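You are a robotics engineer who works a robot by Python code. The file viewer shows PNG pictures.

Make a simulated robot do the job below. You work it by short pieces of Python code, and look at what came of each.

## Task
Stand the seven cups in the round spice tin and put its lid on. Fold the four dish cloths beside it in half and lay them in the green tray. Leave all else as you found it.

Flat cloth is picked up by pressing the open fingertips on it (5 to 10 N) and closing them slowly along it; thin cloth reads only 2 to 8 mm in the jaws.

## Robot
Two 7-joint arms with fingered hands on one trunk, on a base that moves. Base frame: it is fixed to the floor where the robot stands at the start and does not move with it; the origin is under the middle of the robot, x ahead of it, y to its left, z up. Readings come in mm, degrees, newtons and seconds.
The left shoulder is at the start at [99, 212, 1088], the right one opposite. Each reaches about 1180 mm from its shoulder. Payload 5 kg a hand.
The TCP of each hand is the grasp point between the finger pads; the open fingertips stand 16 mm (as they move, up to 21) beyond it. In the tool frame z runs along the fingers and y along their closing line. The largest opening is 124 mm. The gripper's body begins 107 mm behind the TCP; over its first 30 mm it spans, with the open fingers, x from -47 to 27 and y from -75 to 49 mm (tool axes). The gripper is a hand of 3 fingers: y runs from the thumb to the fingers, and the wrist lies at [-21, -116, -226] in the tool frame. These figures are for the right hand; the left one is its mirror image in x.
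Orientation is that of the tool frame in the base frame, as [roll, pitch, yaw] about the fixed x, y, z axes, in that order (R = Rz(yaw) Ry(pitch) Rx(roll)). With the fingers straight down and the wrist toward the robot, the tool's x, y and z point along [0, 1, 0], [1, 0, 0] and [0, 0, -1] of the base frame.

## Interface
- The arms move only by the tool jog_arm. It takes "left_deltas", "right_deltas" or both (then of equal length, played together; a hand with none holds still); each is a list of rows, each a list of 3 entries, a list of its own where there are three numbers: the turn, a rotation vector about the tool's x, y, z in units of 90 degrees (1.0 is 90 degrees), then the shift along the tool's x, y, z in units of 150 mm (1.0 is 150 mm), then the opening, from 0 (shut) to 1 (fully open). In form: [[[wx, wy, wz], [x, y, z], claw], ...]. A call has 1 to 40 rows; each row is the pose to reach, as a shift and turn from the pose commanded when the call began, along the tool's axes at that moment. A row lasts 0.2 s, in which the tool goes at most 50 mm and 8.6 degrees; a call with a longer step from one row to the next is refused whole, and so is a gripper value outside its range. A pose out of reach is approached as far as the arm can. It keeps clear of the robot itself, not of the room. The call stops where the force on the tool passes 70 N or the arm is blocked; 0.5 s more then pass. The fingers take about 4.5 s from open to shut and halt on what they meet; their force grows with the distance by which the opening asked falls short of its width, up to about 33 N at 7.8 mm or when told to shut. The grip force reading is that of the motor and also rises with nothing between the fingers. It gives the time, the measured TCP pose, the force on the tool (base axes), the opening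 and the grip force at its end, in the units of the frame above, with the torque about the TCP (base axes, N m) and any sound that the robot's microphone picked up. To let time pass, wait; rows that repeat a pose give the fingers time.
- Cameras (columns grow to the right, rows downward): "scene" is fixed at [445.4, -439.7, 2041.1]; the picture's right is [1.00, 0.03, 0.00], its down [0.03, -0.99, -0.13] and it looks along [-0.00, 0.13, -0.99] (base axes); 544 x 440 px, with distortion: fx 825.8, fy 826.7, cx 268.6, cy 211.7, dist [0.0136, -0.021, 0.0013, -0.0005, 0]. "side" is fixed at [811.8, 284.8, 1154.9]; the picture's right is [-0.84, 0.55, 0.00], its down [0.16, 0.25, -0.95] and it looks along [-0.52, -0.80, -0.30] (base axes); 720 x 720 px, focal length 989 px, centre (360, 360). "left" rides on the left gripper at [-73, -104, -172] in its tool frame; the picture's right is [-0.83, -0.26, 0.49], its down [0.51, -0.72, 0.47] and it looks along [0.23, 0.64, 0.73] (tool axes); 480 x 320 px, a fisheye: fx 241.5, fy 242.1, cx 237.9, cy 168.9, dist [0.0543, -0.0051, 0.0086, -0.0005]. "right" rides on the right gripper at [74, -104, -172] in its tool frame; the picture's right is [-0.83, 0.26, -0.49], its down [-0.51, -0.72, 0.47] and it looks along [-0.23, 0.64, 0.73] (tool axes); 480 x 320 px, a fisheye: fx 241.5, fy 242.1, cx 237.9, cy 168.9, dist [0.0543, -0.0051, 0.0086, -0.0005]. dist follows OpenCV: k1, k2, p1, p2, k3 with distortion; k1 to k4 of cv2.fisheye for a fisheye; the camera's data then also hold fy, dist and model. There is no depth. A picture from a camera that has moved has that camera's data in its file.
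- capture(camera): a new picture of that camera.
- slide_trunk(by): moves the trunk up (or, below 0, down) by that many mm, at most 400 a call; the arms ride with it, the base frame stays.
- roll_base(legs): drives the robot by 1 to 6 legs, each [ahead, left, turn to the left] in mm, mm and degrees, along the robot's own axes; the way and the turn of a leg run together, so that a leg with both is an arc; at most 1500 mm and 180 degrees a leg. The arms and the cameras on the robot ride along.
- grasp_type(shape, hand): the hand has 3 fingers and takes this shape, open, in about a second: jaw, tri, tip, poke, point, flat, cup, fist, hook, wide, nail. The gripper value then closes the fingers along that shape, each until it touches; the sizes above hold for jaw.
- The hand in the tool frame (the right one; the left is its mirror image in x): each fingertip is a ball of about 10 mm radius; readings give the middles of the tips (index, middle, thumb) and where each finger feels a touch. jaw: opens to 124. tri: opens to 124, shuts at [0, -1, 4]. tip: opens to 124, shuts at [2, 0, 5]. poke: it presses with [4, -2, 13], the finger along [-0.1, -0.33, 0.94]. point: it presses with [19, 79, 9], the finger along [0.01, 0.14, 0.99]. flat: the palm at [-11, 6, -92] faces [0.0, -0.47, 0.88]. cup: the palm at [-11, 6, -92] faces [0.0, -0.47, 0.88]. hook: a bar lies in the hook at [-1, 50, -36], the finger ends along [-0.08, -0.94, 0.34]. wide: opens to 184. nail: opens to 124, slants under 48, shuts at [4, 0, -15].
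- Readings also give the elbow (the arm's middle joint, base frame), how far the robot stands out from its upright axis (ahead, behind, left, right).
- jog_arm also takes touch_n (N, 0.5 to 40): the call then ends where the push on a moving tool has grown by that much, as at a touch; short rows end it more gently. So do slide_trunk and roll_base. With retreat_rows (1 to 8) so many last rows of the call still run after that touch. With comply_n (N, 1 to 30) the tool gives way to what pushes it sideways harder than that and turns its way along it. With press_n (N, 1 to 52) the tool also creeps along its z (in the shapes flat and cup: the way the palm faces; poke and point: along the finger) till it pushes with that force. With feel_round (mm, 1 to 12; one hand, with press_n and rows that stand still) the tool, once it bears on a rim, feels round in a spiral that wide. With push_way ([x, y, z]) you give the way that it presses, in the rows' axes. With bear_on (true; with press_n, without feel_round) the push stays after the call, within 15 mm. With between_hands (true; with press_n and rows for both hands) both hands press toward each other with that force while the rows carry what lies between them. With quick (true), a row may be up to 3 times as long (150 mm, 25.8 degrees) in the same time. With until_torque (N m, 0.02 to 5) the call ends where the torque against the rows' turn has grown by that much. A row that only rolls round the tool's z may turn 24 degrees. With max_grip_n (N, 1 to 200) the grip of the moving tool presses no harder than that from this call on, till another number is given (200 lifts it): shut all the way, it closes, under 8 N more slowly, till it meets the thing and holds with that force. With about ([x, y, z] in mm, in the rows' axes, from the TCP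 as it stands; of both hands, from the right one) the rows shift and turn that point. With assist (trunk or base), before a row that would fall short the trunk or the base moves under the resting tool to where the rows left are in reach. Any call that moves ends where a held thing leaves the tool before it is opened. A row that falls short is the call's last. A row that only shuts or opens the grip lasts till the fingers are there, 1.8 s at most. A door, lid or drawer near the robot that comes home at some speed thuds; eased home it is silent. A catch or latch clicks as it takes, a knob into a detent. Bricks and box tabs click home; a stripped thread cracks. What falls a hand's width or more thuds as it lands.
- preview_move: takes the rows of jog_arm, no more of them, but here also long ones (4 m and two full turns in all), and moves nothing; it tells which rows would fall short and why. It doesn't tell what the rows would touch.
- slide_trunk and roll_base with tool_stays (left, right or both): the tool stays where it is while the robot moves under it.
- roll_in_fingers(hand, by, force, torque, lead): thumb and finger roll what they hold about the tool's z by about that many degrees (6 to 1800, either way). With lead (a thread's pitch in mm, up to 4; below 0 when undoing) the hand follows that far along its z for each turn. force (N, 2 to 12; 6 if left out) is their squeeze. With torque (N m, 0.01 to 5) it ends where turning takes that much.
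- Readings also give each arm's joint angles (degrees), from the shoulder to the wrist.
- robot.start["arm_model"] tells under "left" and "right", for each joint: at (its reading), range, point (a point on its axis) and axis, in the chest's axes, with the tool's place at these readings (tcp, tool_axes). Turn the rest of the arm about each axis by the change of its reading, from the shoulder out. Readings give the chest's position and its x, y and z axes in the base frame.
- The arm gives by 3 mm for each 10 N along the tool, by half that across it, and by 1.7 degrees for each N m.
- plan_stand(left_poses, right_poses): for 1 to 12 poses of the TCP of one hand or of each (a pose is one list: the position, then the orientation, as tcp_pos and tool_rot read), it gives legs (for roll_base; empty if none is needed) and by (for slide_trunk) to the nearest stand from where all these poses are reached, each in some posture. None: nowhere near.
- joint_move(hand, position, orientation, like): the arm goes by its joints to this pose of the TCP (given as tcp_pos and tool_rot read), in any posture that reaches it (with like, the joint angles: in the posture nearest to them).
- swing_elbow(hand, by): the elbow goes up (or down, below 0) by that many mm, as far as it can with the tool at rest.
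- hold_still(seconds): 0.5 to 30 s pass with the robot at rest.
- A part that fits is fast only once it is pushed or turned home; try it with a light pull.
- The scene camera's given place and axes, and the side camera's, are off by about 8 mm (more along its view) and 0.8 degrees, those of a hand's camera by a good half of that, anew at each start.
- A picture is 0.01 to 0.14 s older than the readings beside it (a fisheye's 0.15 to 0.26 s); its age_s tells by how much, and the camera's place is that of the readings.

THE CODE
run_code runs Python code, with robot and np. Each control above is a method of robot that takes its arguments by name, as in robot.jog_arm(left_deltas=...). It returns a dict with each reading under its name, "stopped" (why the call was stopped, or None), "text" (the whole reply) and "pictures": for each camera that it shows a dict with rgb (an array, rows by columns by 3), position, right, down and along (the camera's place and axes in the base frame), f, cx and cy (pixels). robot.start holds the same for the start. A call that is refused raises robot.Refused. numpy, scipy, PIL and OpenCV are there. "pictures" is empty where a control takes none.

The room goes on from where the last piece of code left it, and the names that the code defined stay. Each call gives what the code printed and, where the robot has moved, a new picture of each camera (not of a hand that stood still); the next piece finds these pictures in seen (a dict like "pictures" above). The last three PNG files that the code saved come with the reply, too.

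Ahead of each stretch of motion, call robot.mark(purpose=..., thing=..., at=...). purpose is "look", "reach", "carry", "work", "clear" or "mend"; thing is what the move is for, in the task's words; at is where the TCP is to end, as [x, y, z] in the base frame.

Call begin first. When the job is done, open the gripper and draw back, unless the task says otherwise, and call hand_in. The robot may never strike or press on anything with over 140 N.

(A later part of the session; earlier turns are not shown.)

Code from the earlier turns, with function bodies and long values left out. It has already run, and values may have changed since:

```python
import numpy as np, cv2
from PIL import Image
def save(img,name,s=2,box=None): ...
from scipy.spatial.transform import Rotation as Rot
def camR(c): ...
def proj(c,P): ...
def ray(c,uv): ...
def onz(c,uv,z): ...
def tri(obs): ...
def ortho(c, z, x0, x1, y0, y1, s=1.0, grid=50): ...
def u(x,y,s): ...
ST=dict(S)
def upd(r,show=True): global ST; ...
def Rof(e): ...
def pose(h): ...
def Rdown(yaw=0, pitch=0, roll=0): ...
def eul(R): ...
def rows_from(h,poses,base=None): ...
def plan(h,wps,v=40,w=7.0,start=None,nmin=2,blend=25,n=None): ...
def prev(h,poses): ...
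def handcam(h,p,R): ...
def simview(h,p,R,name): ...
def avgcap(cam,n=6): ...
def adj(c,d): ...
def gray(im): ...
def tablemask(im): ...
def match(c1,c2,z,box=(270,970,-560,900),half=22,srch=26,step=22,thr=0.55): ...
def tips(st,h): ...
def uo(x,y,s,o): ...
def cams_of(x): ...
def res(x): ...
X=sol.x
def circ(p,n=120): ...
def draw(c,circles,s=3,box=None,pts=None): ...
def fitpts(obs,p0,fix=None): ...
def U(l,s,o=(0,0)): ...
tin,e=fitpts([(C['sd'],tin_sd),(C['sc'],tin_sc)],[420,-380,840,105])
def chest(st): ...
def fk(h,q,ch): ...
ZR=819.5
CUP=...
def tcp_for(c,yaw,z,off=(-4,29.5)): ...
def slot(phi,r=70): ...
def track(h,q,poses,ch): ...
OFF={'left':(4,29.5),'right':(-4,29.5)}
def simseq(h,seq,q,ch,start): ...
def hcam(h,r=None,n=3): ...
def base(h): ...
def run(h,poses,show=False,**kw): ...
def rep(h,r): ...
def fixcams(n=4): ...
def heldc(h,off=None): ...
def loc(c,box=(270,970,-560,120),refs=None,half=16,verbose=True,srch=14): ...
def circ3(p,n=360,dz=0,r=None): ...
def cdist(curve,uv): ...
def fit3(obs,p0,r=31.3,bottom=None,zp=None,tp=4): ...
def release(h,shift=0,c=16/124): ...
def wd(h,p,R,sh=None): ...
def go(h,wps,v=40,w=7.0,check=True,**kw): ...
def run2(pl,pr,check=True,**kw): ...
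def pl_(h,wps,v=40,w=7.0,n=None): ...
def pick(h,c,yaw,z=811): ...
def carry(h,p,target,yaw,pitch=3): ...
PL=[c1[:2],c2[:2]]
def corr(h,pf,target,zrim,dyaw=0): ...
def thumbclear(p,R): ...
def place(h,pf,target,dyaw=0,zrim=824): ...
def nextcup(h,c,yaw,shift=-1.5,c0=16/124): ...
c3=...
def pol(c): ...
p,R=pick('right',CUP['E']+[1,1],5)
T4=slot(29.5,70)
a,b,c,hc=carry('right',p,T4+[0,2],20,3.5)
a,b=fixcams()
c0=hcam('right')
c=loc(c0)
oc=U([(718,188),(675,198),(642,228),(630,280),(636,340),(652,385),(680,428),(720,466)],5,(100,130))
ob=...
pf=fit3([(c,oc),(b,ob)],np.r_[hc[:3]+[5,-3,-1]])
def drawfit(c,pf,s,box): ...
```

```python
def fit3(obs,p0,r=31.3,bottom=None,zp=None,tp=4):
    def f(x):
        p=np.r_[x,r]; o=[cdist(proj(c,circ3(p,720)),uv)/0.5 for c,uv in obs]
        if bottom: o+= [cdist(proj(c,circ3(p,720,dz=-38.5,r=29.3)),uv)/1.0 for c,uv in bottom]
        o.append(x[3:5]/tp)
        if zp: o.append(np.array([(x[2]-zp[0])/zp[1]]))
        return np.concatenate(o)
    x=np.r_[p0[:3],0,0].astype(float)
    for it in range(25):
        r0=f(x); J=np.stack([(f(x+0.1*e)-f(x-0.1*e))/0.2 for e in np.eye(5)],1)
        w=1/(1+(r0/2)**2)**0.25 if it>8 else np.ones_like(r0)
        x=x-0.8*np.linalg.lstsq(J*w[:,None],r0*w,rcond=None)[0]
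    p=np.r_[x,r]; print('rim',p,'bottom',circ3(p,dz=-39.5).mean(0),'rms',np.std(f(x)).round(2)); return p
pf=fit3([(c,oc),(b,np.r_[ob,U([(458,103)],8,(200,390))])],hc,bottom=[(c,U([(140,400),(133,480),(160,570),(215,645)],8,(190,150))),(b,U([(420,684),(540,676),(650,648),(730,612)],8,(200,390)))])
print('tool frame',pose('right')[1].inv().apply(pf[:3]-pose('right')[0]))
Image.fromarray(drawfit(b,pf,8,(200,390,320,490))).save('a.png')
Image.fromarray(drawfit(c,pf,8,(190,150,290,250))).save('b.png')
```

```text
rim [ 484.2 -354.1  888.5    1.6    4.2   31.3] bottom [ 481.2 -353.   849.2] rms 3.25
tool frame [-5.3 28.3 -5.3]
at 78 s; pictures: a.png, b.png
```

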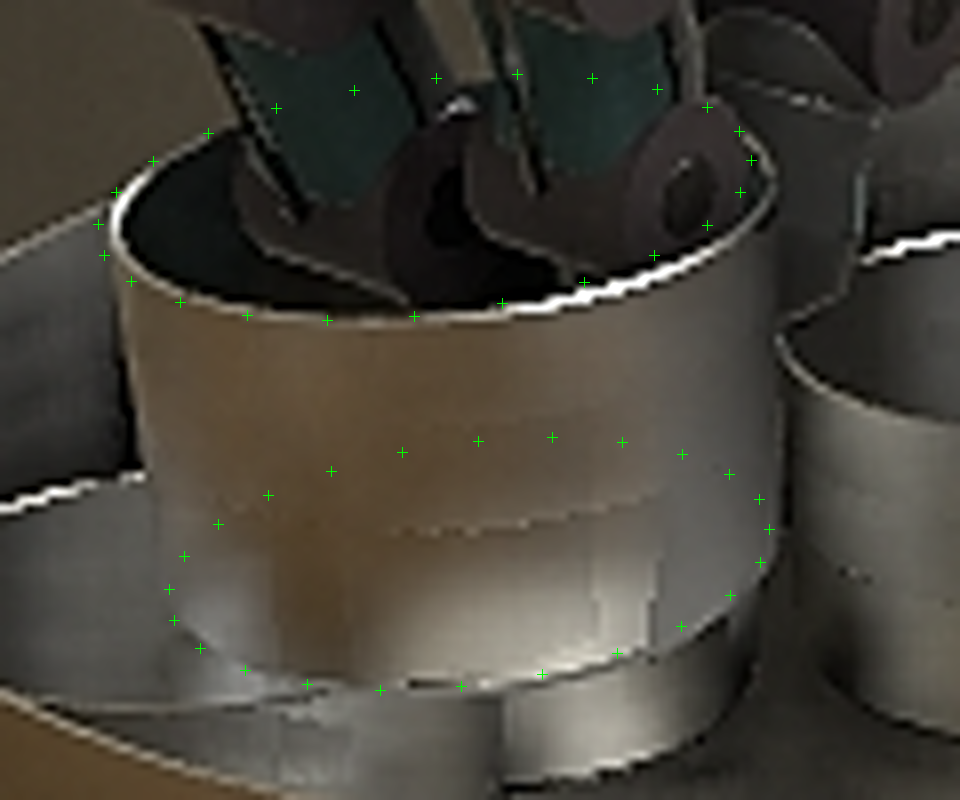

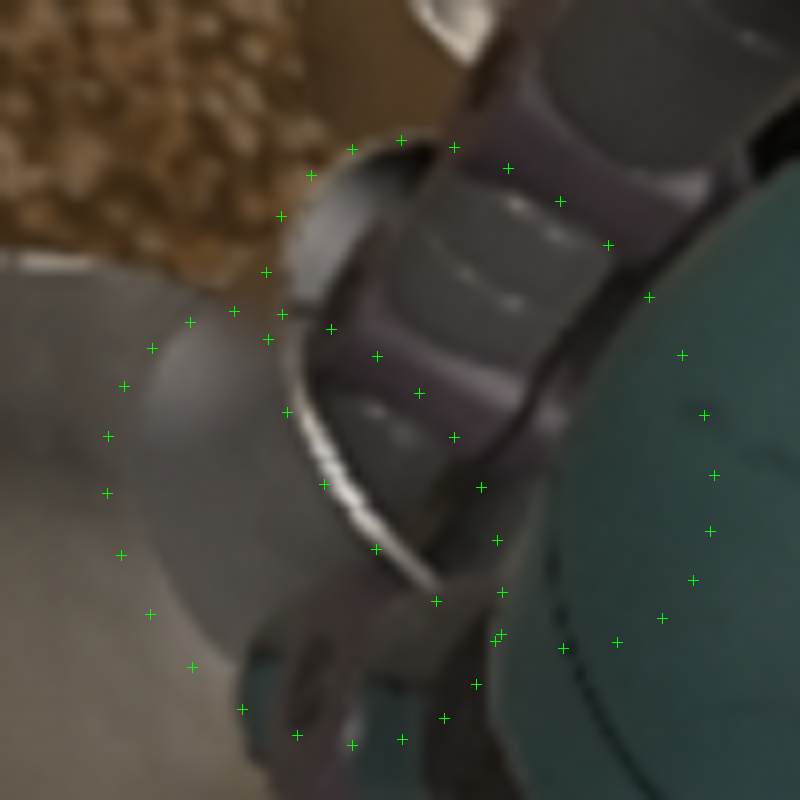

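```python
kn=[np.r_[CUP[k],ZR,31.3] for k in 'ABC']+[np.r_[k,824,31.3] for k in PL]+[tin]
Image.fromarray(draw(c,kn,4,(60,40,340,320))).save('a.png')
Image.fromarray(draw(c0,kn,4,(60,40,340,320))).save('b.png')
print(c0['position'],c['position'],pose('right')[0])
hh=adj(handcam('right',*pose('right')),X[12:18]); print(hh['position'],Rot.from_matrix(camR(hh)@camR(c0).T).as_rotvec(degrees=True))
fit3([(b,ob)],hc,zp=(888,0.05)); fit3([(c,oc)],hc,zp=(888,0.05),tp=0.5); fit3([(c0,oc)],hc,zp=(888,0.05),tp=0.5)
```

```text
[ 330.  -327.7 1043.1] [ 335.6 -327.5 1041.2] [ 456.1 -358.6  881.4]
[ 329.7 -328.  1043.2] [-0.   0.   0.1]
rim [ 482.1 -353.9  888.     0.6    2.2   31.3] bottom [ 480.6 -353.5  848.5] rms 0.25
rim [ 487.9 -356.2  888.     0.     0.1   31.3] bottom [ 487.8 -356.2  848.5] rms 0.49
rim [ 484.5 -355.8  888.     0.1    0.    31.3] bottom [ 484.5 -355.7  848.5] rms 0.53
at 78 s; pictures: a.png, b.png
```

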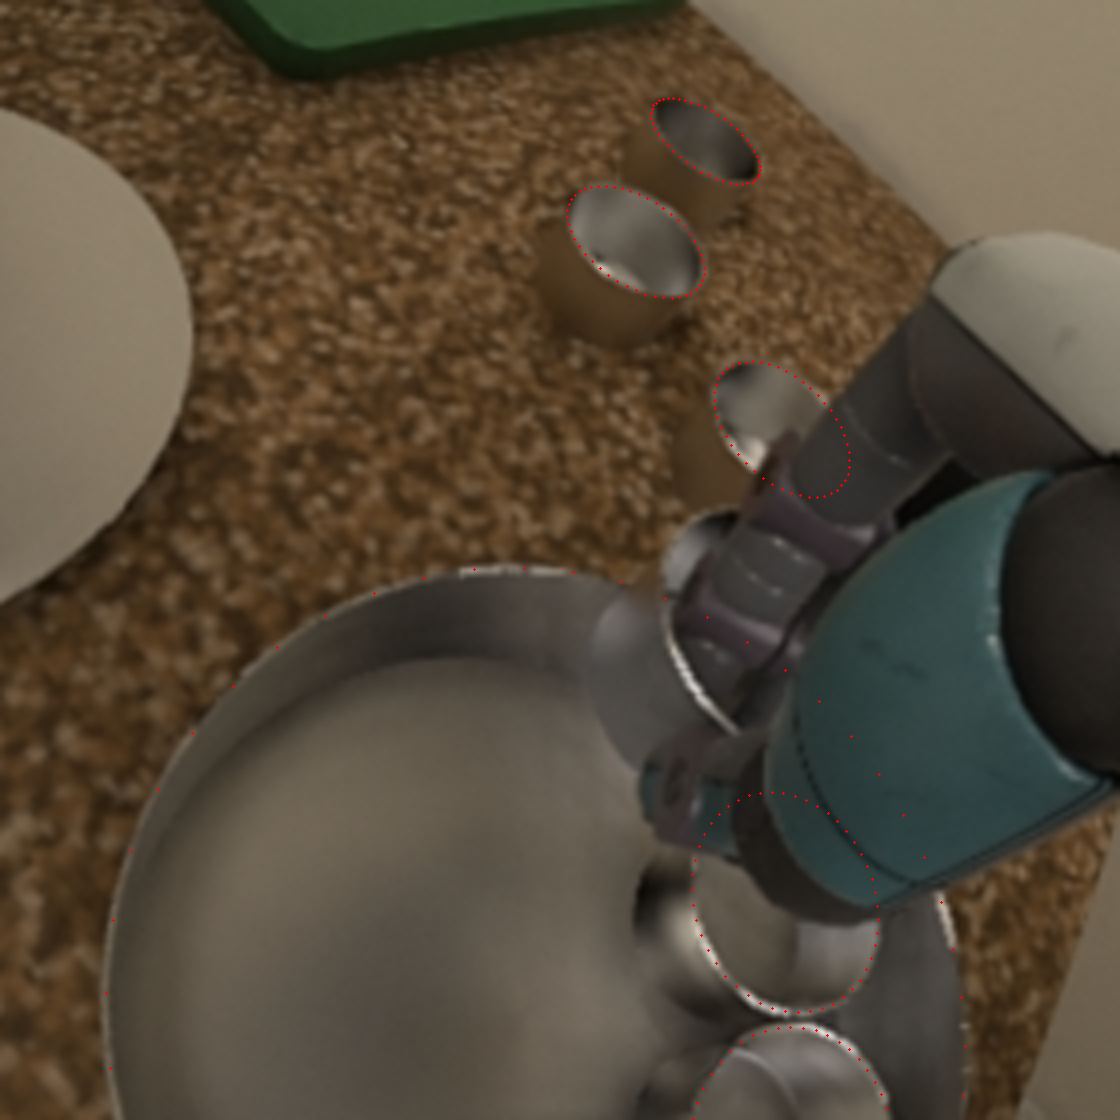

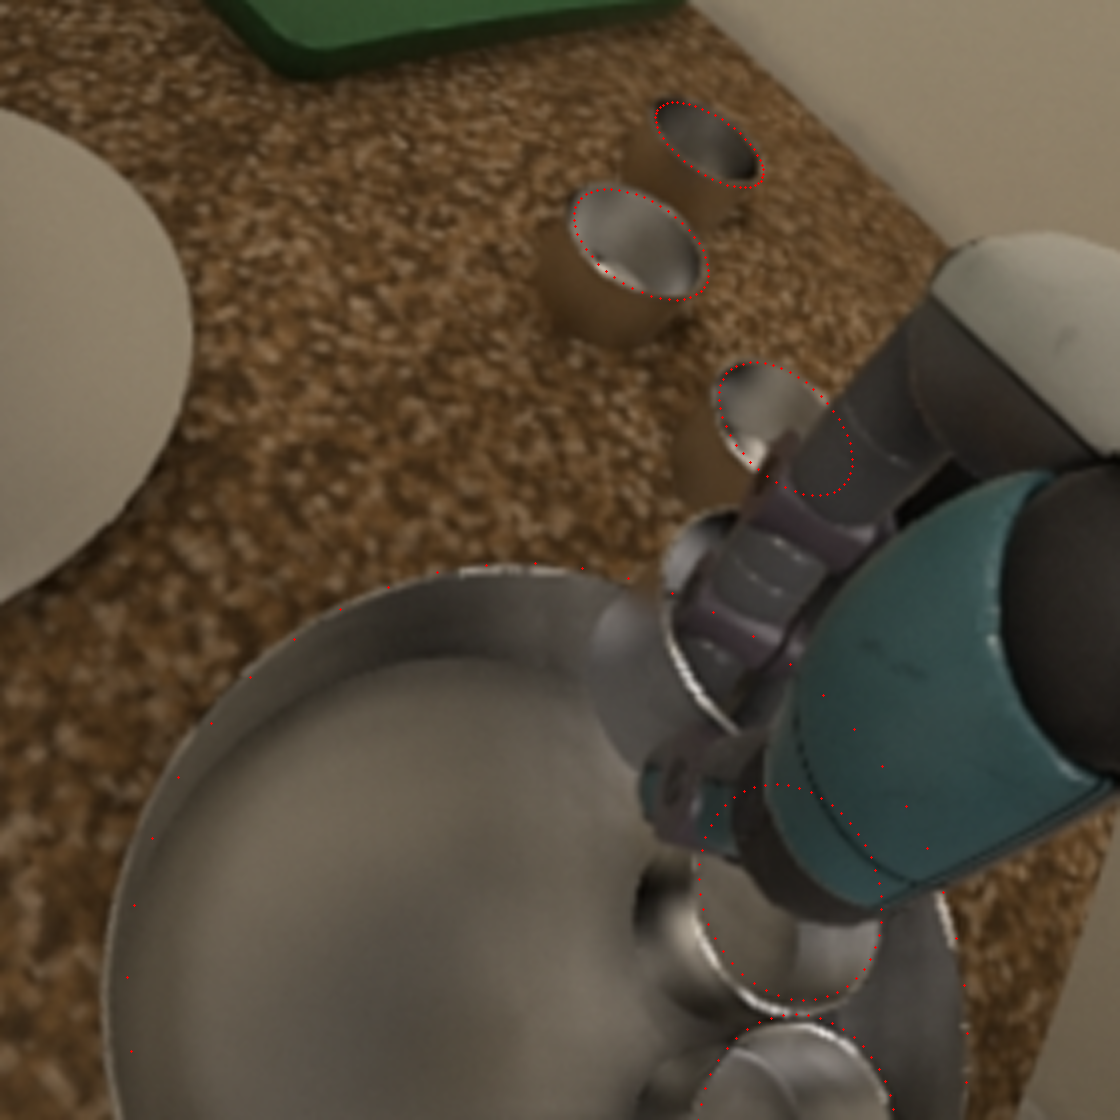

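```python
Image.fromarray(draw(a,[np.r_[482.1,-353.9,888,31.3],tin],10,(230,205,345,300))).save('a.png')
Pp,e=tri([(a,(270,301)),(b,(261,217))]); pD_=np.array([456.4,-419.0,880.9]); RD2=Rof([177.0,0.2,90.2])
loc_=RD2.inv().apply(Pp-pD_); print(loc_,e)
p,R=pose('right'); Pn=p+R.apply(loc_); print(Pn,proj(a,Pn),proj(b,Pn),tri([(a,(273.5,258.5)),(b,(287,227))]))
for z in (884,886,888,890,892,894):
    fit3([(b,np.r_[ob,U([(458,103)],8,(200,390))])],hc,zp=(z,0.05)); fit3([(c,oc)],hc,zp=(z,0.05),tp=3)
```

```text
[  -7.9  -13.7 -145.4] [[-1.3, -0.8], [-2.4, 0.1]]
[ 437.1 -374.  1025.6] [271.6 257.9] [289.  226.3] (array([ 439.1, -374.5, 1025.2]), [[-0.3, -0.2], [-0.6, 0.0]])
rim [ 477.6 -362.6  884.     0.7    1.7   31.3] bottom [ 476.4 -362.1  844.5] rms 1.31
rim [ 490.6 -356.   884.     2.2    1.1   31.3] bottom [ 489.8 -354.5  844.5] rms 0.43
rim [ 480.1 -357.9  886.     1.     1.6   31.3] bottom [ 479.  -357.2  846.5] rms 1.19
rim [ 488.9 -356.   886.     1.6    1.3   31.3] bottom [ 488.  -354.9  846.5] rms 0.41
rim [ 482.5 -353.2  888.     1.2    1.5   31.3] bottom [ 481.5 -352.4  848.5] rms 1.12
rim [ 487.2 -356.1  888.     1.     1.6   31.3] bottom [ 486.1 -355.4  848.5] rms 0.41
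rim [ 485.  -348.5  890.     1.5    1.5   31.3] bottom [ 484.  -347.5  850.5] rms 1.1
rim [ 485.5 -356.1  890.     0.5    1.8   31.3] bottom [ 484.2 -355.8  850.5] rms 0.42
rim [ 487.5 -343.7  892.     1.7    1.4   31.3] bottom [ 486.6 -342.5  852.5] rms 1.12
rim [ 483.8 -356.1  892.    -0.     2.1   31.3] bottom [ 482.3 -356.1  852.5] rms 0.44
rim [ 490.  -338.9  894.     2.     1.3   31.3] bottom [ 489.1 -337.6  854.5] rms 1.21
rim [ 482.  -356.2  894.    -0.5    2.4   31.3] bottom [ 480.4 -356.5  854.5] rms 0.47
at 78 s; pictures: a.png
```

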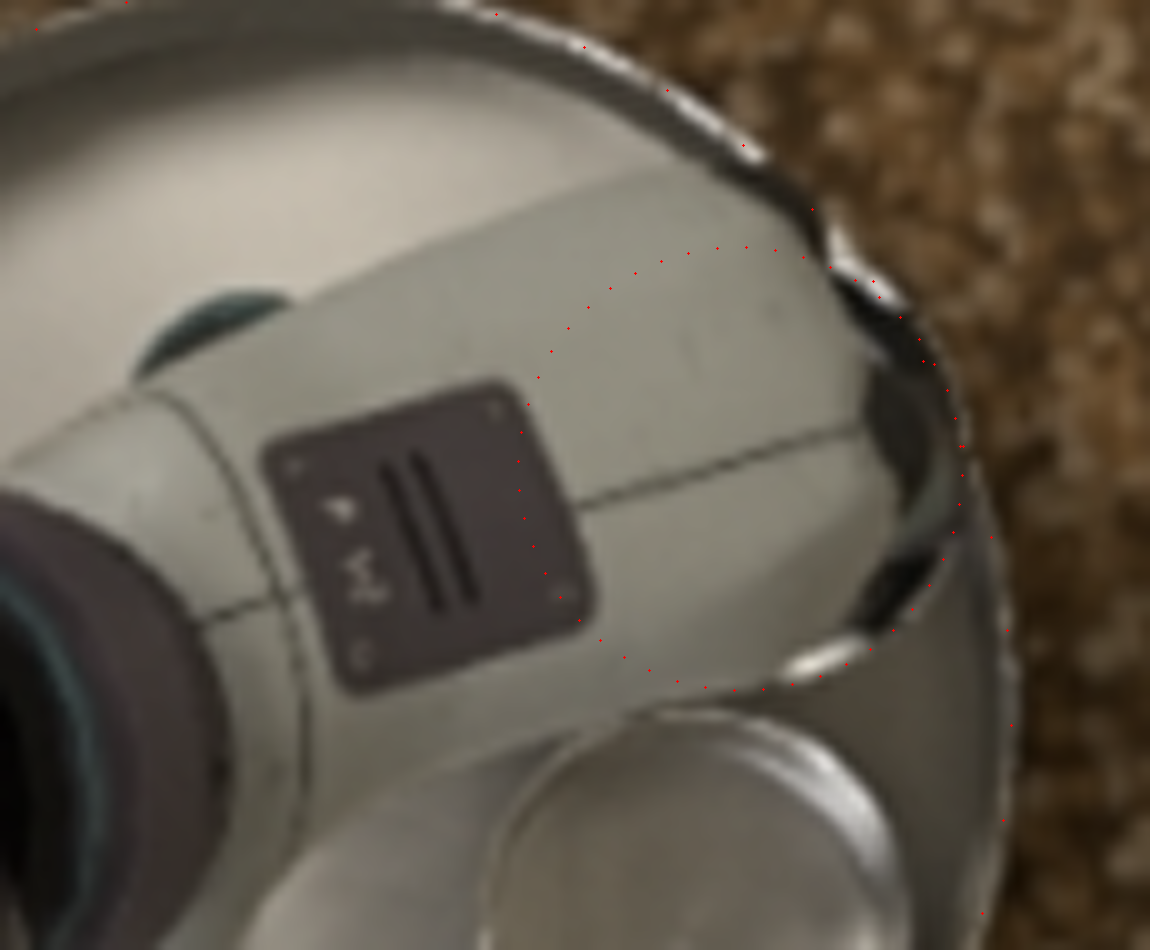

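```python
pf=np.array([483.0,-352.5,888.3,1.0,1.8,31.3])
T4=slot(30,69.5)
r=place('right',pf,T4,0)
```

```text
cup gaps [np.float64(53.0), np.float64(74.1), np.float64(1.5)]
thumb y -12.5 clear [np.float64(51.6), np.float64(58.9), np.float64(23.4)] wall 59.4
thumb y -20 clear [np.float64(48.1), np.float64(52.0), np.float64(25.7)] wall 65.9
right t 81.1 stop stopped in row 11 (right hand): the force on the tool changed by as much as was asked; the commanded pose now lies on the row's line, as far along as the tool got pos [452.8, -358.4, 816.5] rot [175.2, 1.5, 109.7] F [0.0, 0.2, 0.3] gap 2.9 grip 15.1 tips [[9.3, 9.8, 3.4], [-16.0, 7.4, 4.2], [0.0, -12.5, 2.7]] elbow [-97.0, -523.0, 994.2]
    right_touch : [[12.9, 5.2, 3.9], [-19.4, 0.8, 5.1], [-1.0, -5.3, 3.2]]
    stopped in row 11 (right hand) : the force on the tool changed by as much as was asked; the commanded pose now lies on the row's line, as far along as the tool got
at 81 s; pictures: scene, right, side, a.png
```

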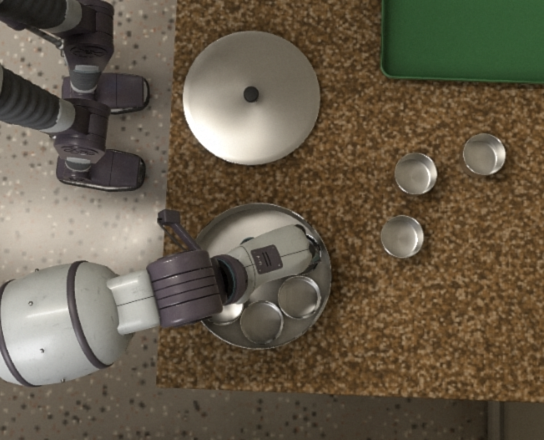

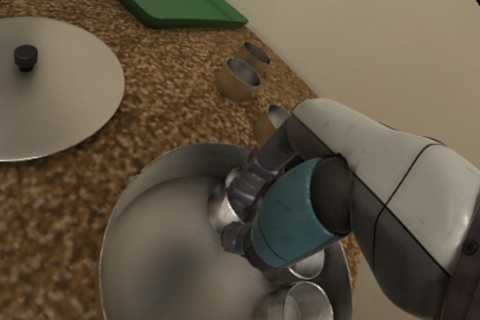

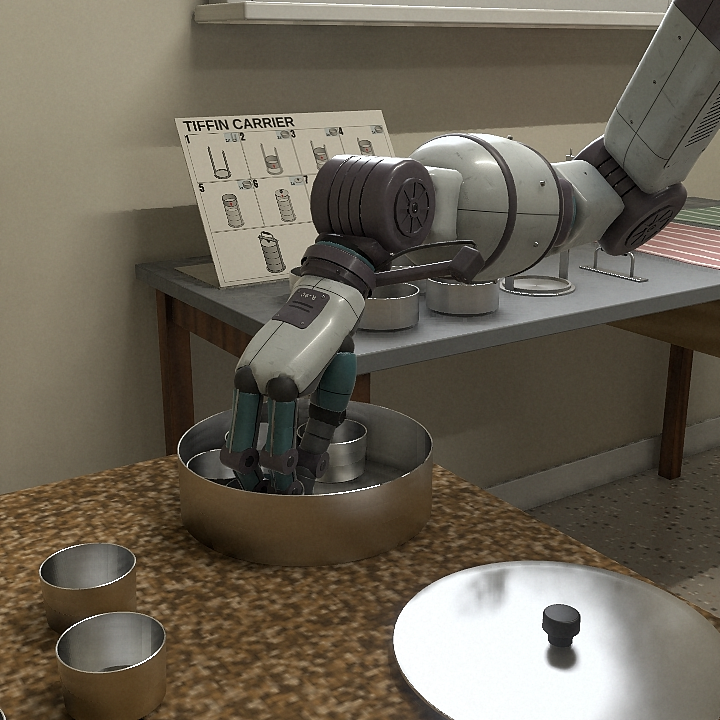

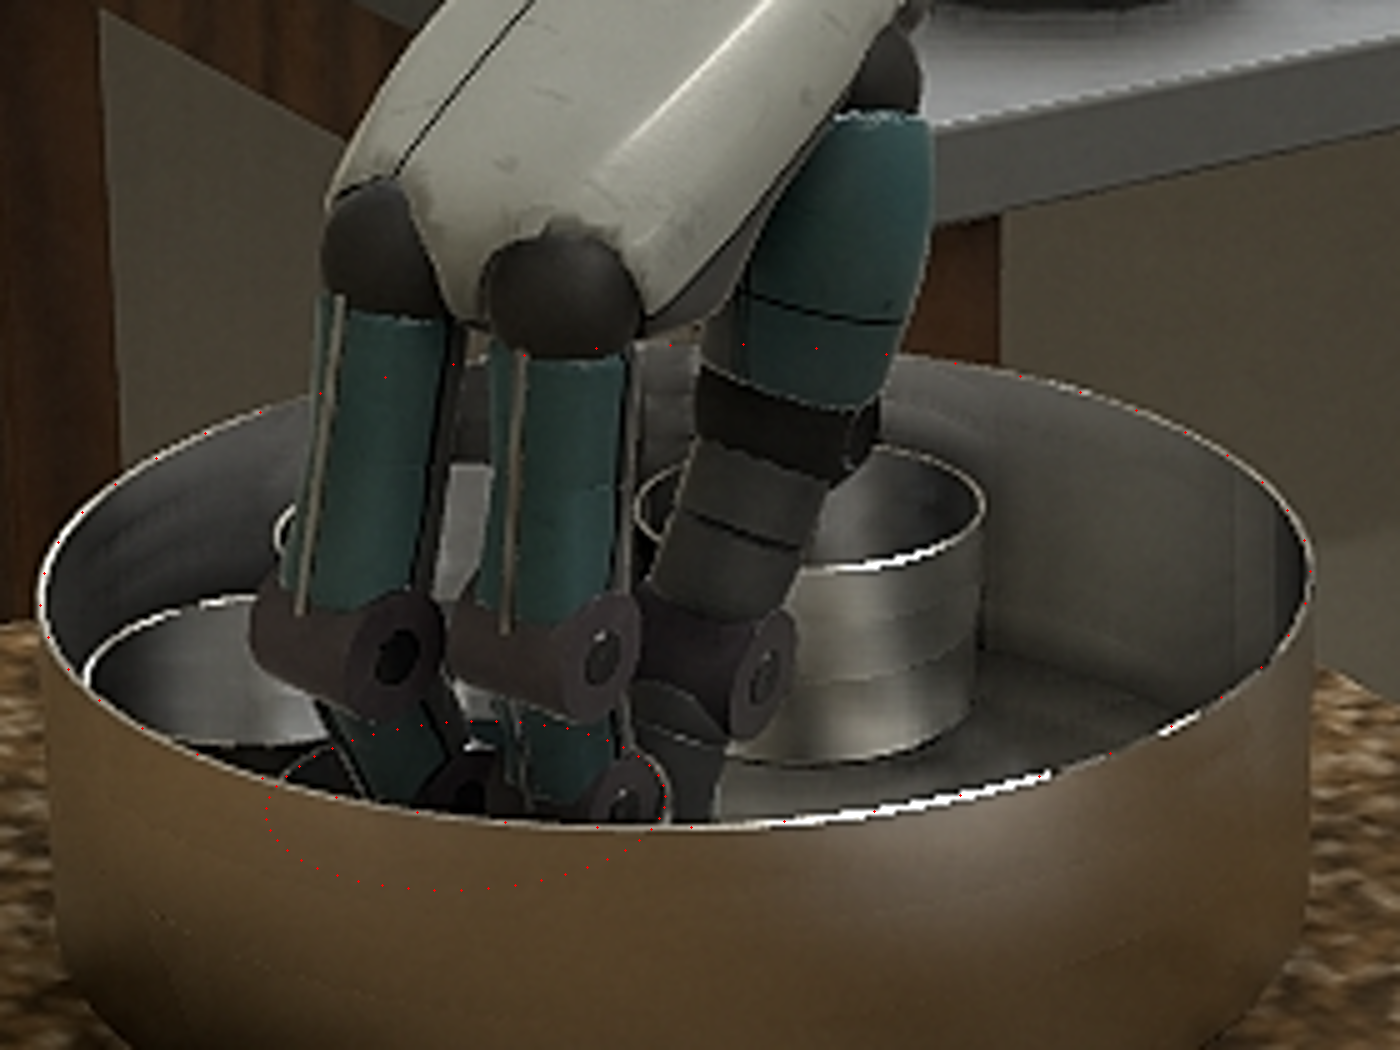

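```python
cc,a,b=nextcup('right',CUP['A'],35,shift=0)
Image.fromarray(draw(cc,[np.r_[CUP['A'],ZR,31.3]],4,(130,100,350,320),pts=tips(ST,'right'))).save('a.png')
Image.fromarray(draw(a,[np.r_[T4,824,31.3],tin],5,(170,190,350,380))).save('b.png')
_=loc(cc)
```

```text
right t 82.7 stop None pos [452.7, -358.3, 816.5] rot [175.2, 1.5, 109.7] F [-0.1, 0.2, -0.3] gap 19.2 grip 0.0 tips [[9.1, 18.5, 5.2], [-16.4, 17.0, 3.7], [0.0, -19.1, 3.2]] elbow [-97.0, -523.0, 994.2]
    left_mean force : [0.0, 0.0, -0.24]
    right_mean force : [0.03, 0.2, 0.2]
right t 85.2 stop None pos [607.4, -334.4, 845.1] rot [179.8, 0.0, 125.0] F [-0.4, 0.0, 0.0] gap 23.4 grip 0.1 tips [[8.8, 20.6, 5.5], [-16.5, 21.2, 5.3], [-0.8, -21.1, 3.0]] elbow [106.9, -548.0, 997.1]
loc n 315 dpos [ 0.4  1.3 -0.6] drot [0.39, -0.03, 0.45] rms 0.11
loc n 307 dpos [ 0.   0.  -0.1] drot [-0.0, 0.0, -0.0] rms 0.11
at 85 s; pictures: scene, right, side, a.png, b.png
```

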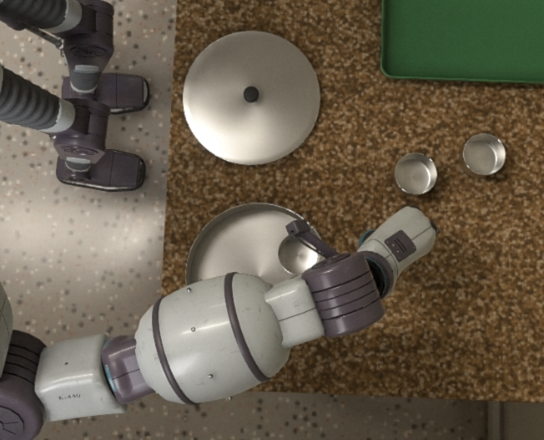

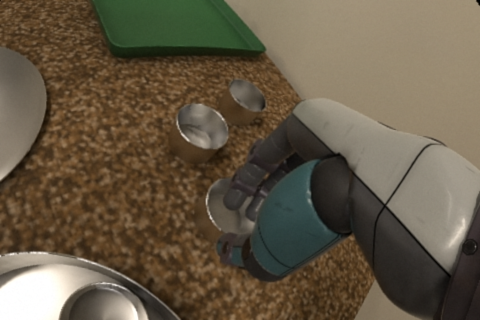

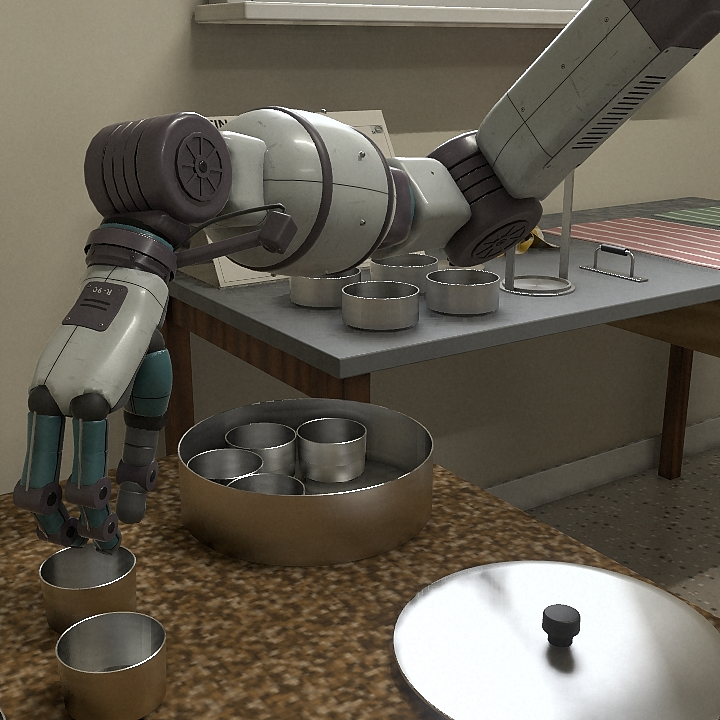

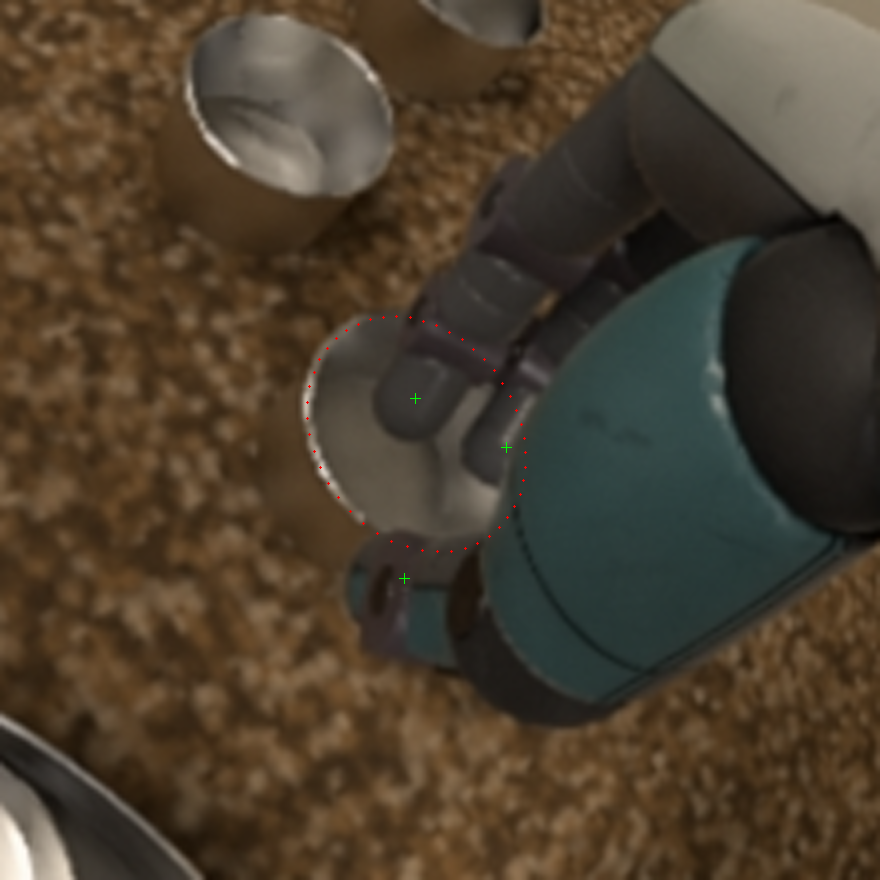

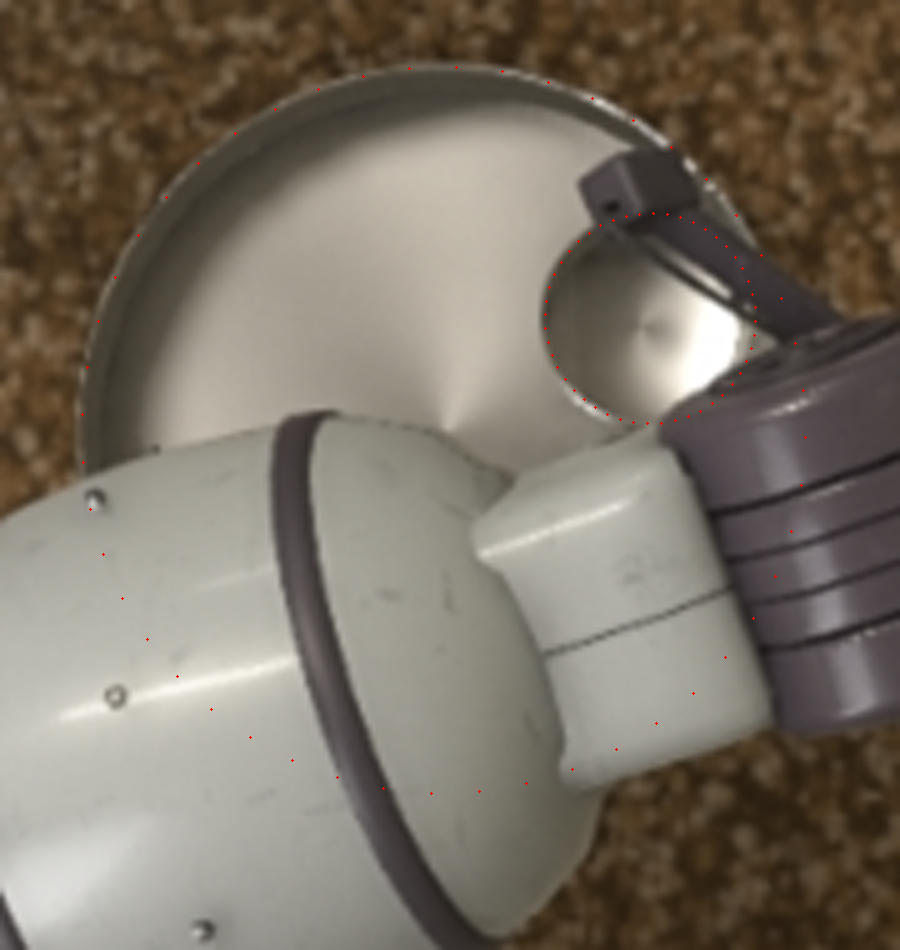

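```python
PL.append(T4+[-0.7,0])
OFF['right']=(-2.5,26.5)
p,R=pick('right',CUP['A'],35)
T5=slot(85.7,70.3)
a,b,c,hc=carry('right',p,T5+Rdown(60).apply([2.5,0,0])[:2],60,3.5)
Image.fromarray(draw(a,[hc,tin],8,(200,185,330,290))).save('c.png')
```

```text
right t 87.2 stop None pos [608.1, -333.5, 811.1] rot [179.8, 0.0, 124.9] F [-0.1, 0.0, 0.2] gap 23.4 grip 0.1 tips [[8.8, 20.6, 5.5], [-16.5, 21.2, 5.3], [-0.8, -21.1, 3.0]] elbow [102.0, -540.0, 988.0]
right t 89.2 stop None pos [608.1, -333.6, 811.5] rot [179.8, 0.0, 124.9] F [-0.4, 0.1, 0.5] gap 5.8 grip 15.4 tips [[8.2, 10.6, 3.9], [-14.7, 9.1, 4.0], [0.8, -13.4, 3.5]] elbow [100.8, -540.2, 988.1]
    left_mean force : [0.15, 0.05, -0.11]
    right_mean force : [-0.15, 0.1, 0.46]
    right_touch : [[11.7, 3.4, 3.7], [-18.3, 3.2, 5.0], [-0.8, -5.0, 1.3]]
right t 91.9 stop None pos [409.1, -335.7, 880.5] rot [176.3, 0.0, 150.4] F [0.3, 0.4, -0.2] gap 5.0 grip 14.4 tips [[8.2, 10.6, 3.9], [-14.7, 9.1, 4.0], [-0.4, -11.7, 2.4]] elbow [-53.1, -608.3, 1078.0]
    right_touch : [[12.3, 4.2, 4.1], [-19.4, 3.2, 3.9], [-1.1, -3.9, 2.7]]
[ 420.9 -314.9  889.1   31.3]
loc n 203 dpos [-0.7  3.6 -3.7] drot [0.52, -0.8, 0.09] rms 0.11
loc n 213 dpos [-0.1  0.  -0. ] drot [-0.0, -0.01, 0.0] rms 0.13
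at 92 s; pictures: scene, right, side, a.png, b.png, c.png
```

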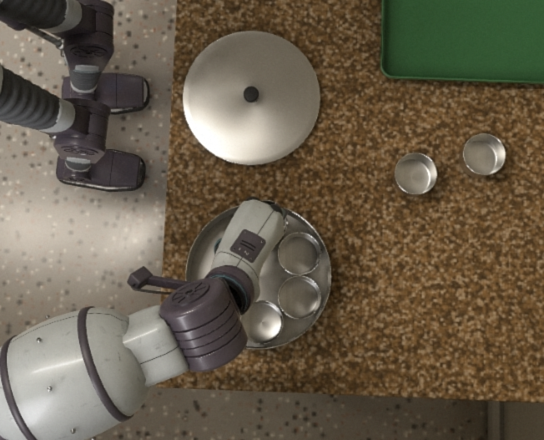

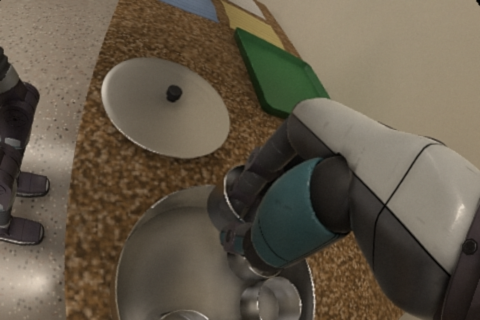

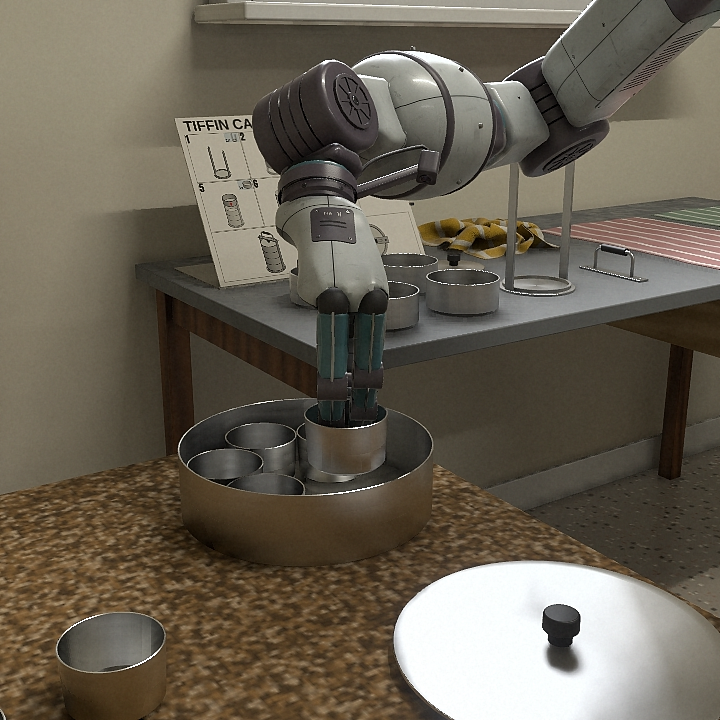

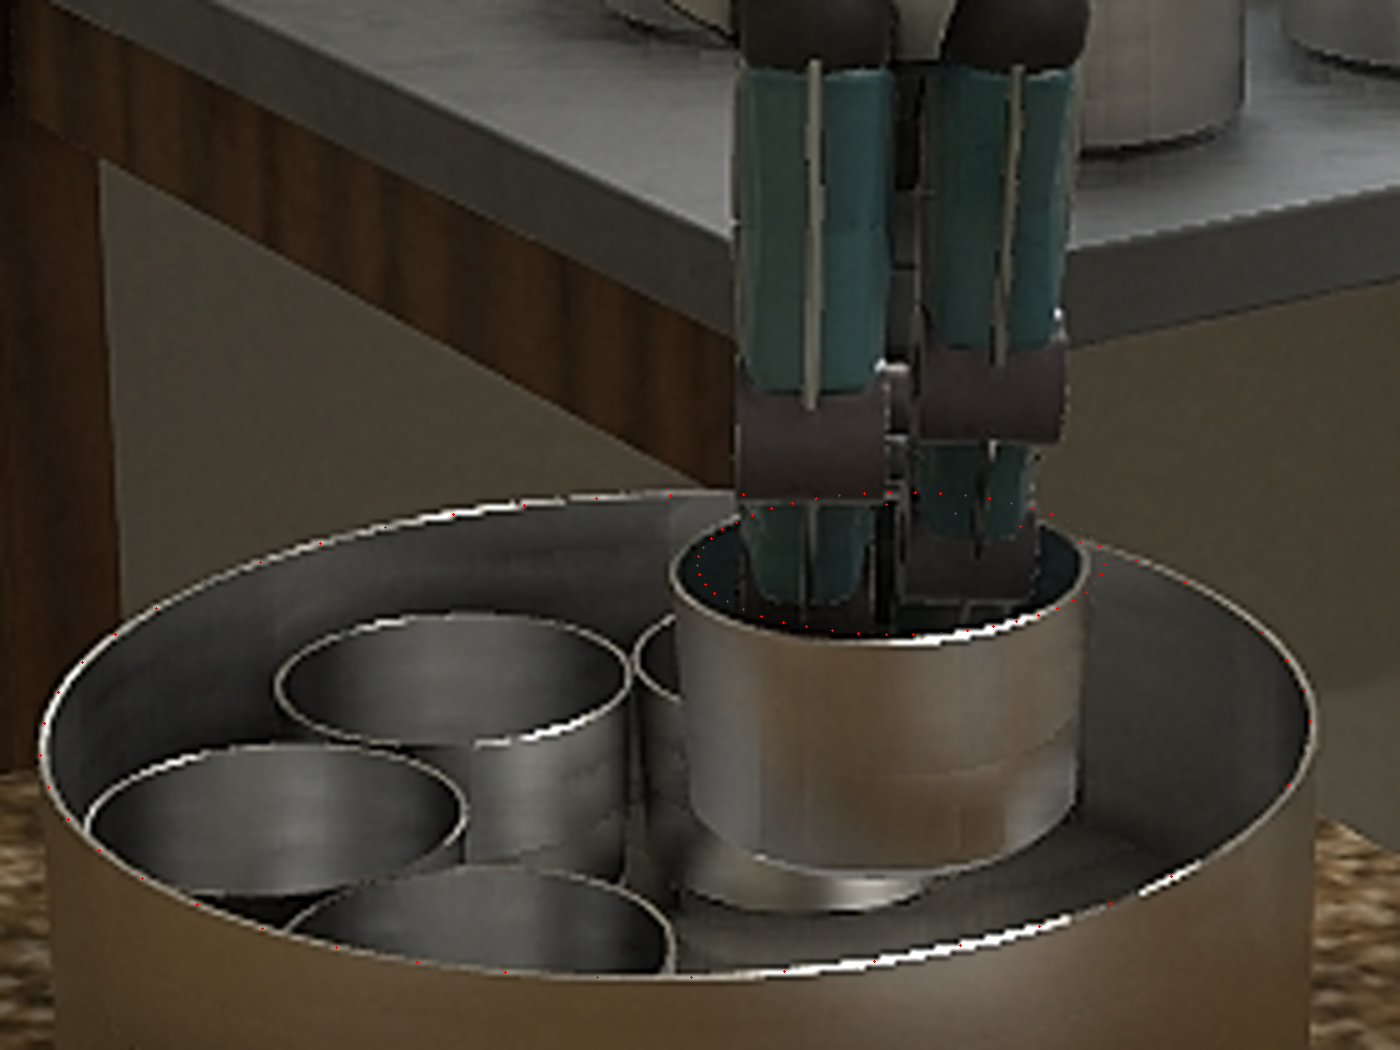

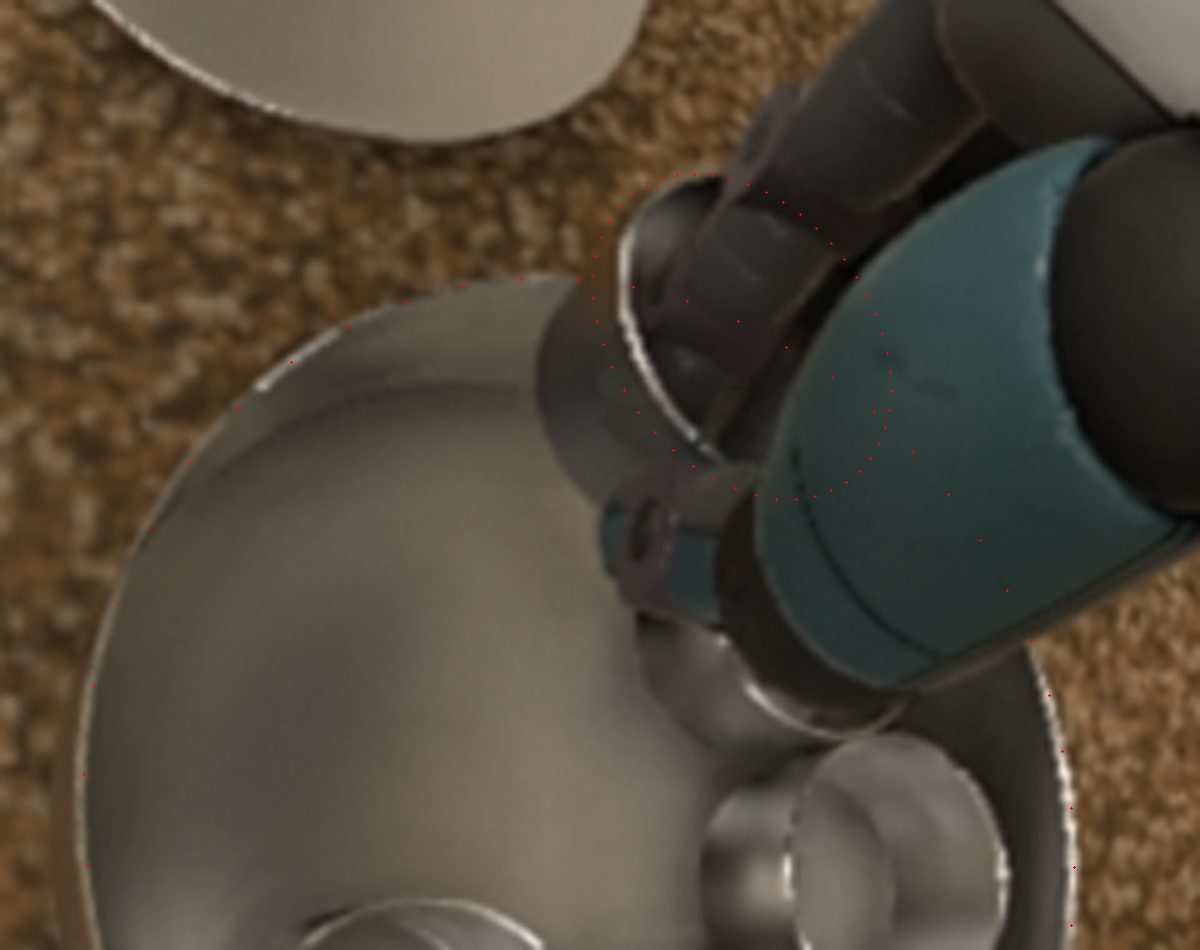

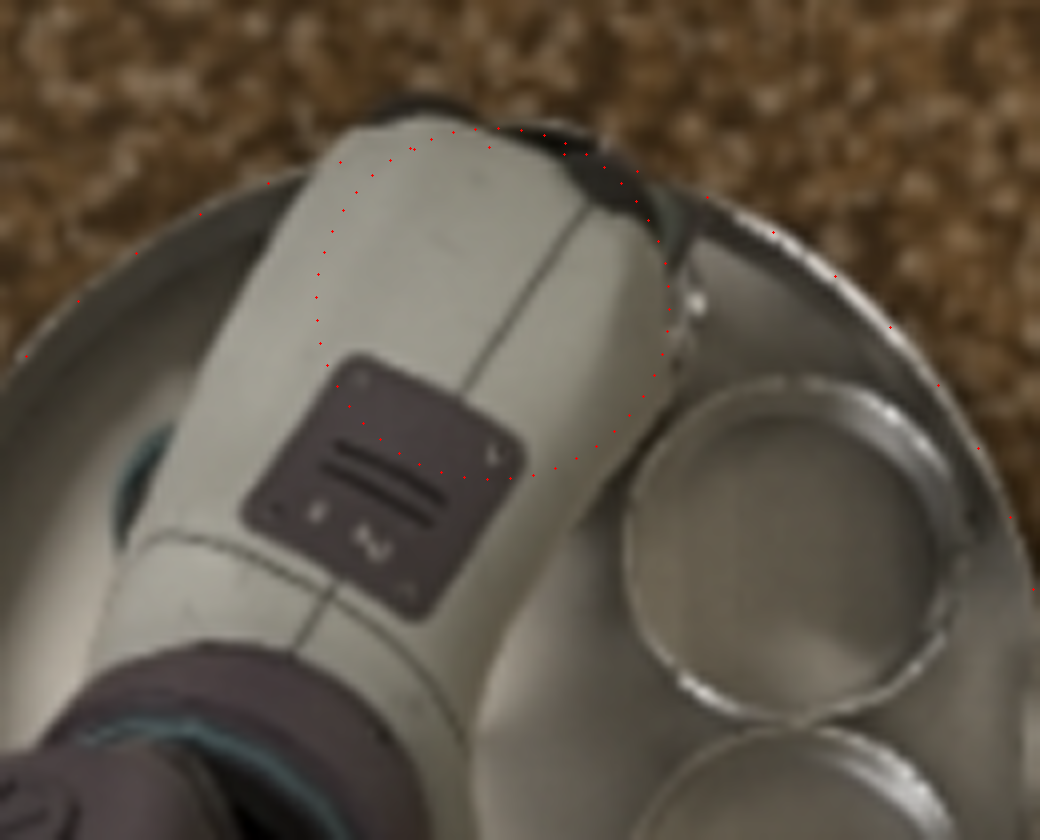

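```python
ob=U([(674,570),(695,536),(735,513),(695,605),(760,632),(850,643),(940,639),(1020,616),(1075,588),(1088,562),(1072,538),(1040,518)],5,(170,300))
oa=U([(697,303),(688,345),(545,121),(590,133)],8,(200,185))
oc=U([(718,176),(672,190),(636,222),(624,275),(630,335),(652,385),(682,424),(718,458)],5,(100,130))
pf=fit3([(b,ob),(a,oa)],hc); pf2=fit3([(b,ob),(a,oa),(c,oc)],hc)
print('tool frame',pose('right')[1].inv().apply(pf[:3]-pose('right')[0]))
c4=fit3([(b,U([(290,932),(340,893),(410,872),(480,866),(560,874),(630,897),(665,925),(673,950)],5,(170,300))),(a,U([(627,545),(660,440),(790,380),(900,415),(955,590),(930,645),(800,718),(695,690)],8,(200,185)))],np.r_[T4,824],tp=0.1,zp=(824,0.3))
t2=fit3([(b,U([(45,740),(100,650),(250,566),(450,515),(650,493),(1100,546),(1260,633),(1314,720),(1270,815),(1170,880),(1000,935),(800,972),(600,978),(400,958),(200,902),(90,838)],5,(170,300))),(a,U([(20,352),(200,212),(770,228),(900,335),(1030,570)],8,(200,185)))],tin,r=105.5,tp=0.1,zp=(840.2,0.2))
print(T5,pol(c4))
```

```text
rim [ 425.9 -313.3  890.    -0.8    1.4   31.3] bottom [ 424.9 -313.8  850.5] rms 0.61
rim [ 425.5 -314.4  889.6   -0.8    1.5   31.3] bottom [ 424.5 -314.9  850.1] rms 1.06
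tool frame [-3.5 28.3 -7.7]
rim [ 477.5 -351.8  824.1   -0.    -0.    31.3] bottom [ 477.5 -351.8  784.6] rms 0.72
rim [ 418.6 -385.3  840.4   -0.1   -0.   105.5] bottom [ 418.6 -385.3  800.9] rms 0.72
[ 424.  -316.4] (68.3, 30.6)
at 92 s; pictures: none, as the robot has not moved
```

```python
tin[:2]=[418.6,-385.6]; PL[3]=c4[:2]
pf=(pf+pf2)/2
T5=slot(86.3,70)
r=place('right',pf,T5,0)
a,b=fixcams(2); Image.fromarray(draw(a,[np.r_[T5,824,31.3],tin],5,(170,190,350,380))).save('b.png')
```

```text
cup gaps [np.float64(75.9), np.float64(64.1), np.float64(52.1), np.float64(1.6)]
thumb y -12.5 clear [np.float64(66.3), np.float64(45.7), np.float64(60.7), np.float64(32.9)] wall 52.0
thumb y -20 clear [np.float64(60.9), np.float64(38.3), np.float64(59.4), np.float64(36.7)] wall 55.9
right t 95.5 stop stopped in row 11 (right hand): the force on the tool changed by as much as was asked; the commanded pose now lies on the row's line, as far along as the tool got pos [407.7, -337.2, 815.4] rot [175.0, 1.0, 149.8] F [-0.1, 0.3, 0.8] gap 4.8 grip 14.8 tips [[8.2, 10.6, 3.9], [-14.7, 9.1, 4.0], [-0.4, -11.7, 2.4]] elbow [-69.1, -586.9, 1054.0]
    right_touch : [[11.7, 3.6, 4.3], [-19.2, 3.7, 3.8], [-1.7, -4.1, 3.7]]
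    stopped in row 11 (right hand) : the force on the tool changed by as much as was asked; the commanded pose now lies on the row's line, as far along as the tool got
at 95 s; pictures: scene, right, side, a.png, b.png
```

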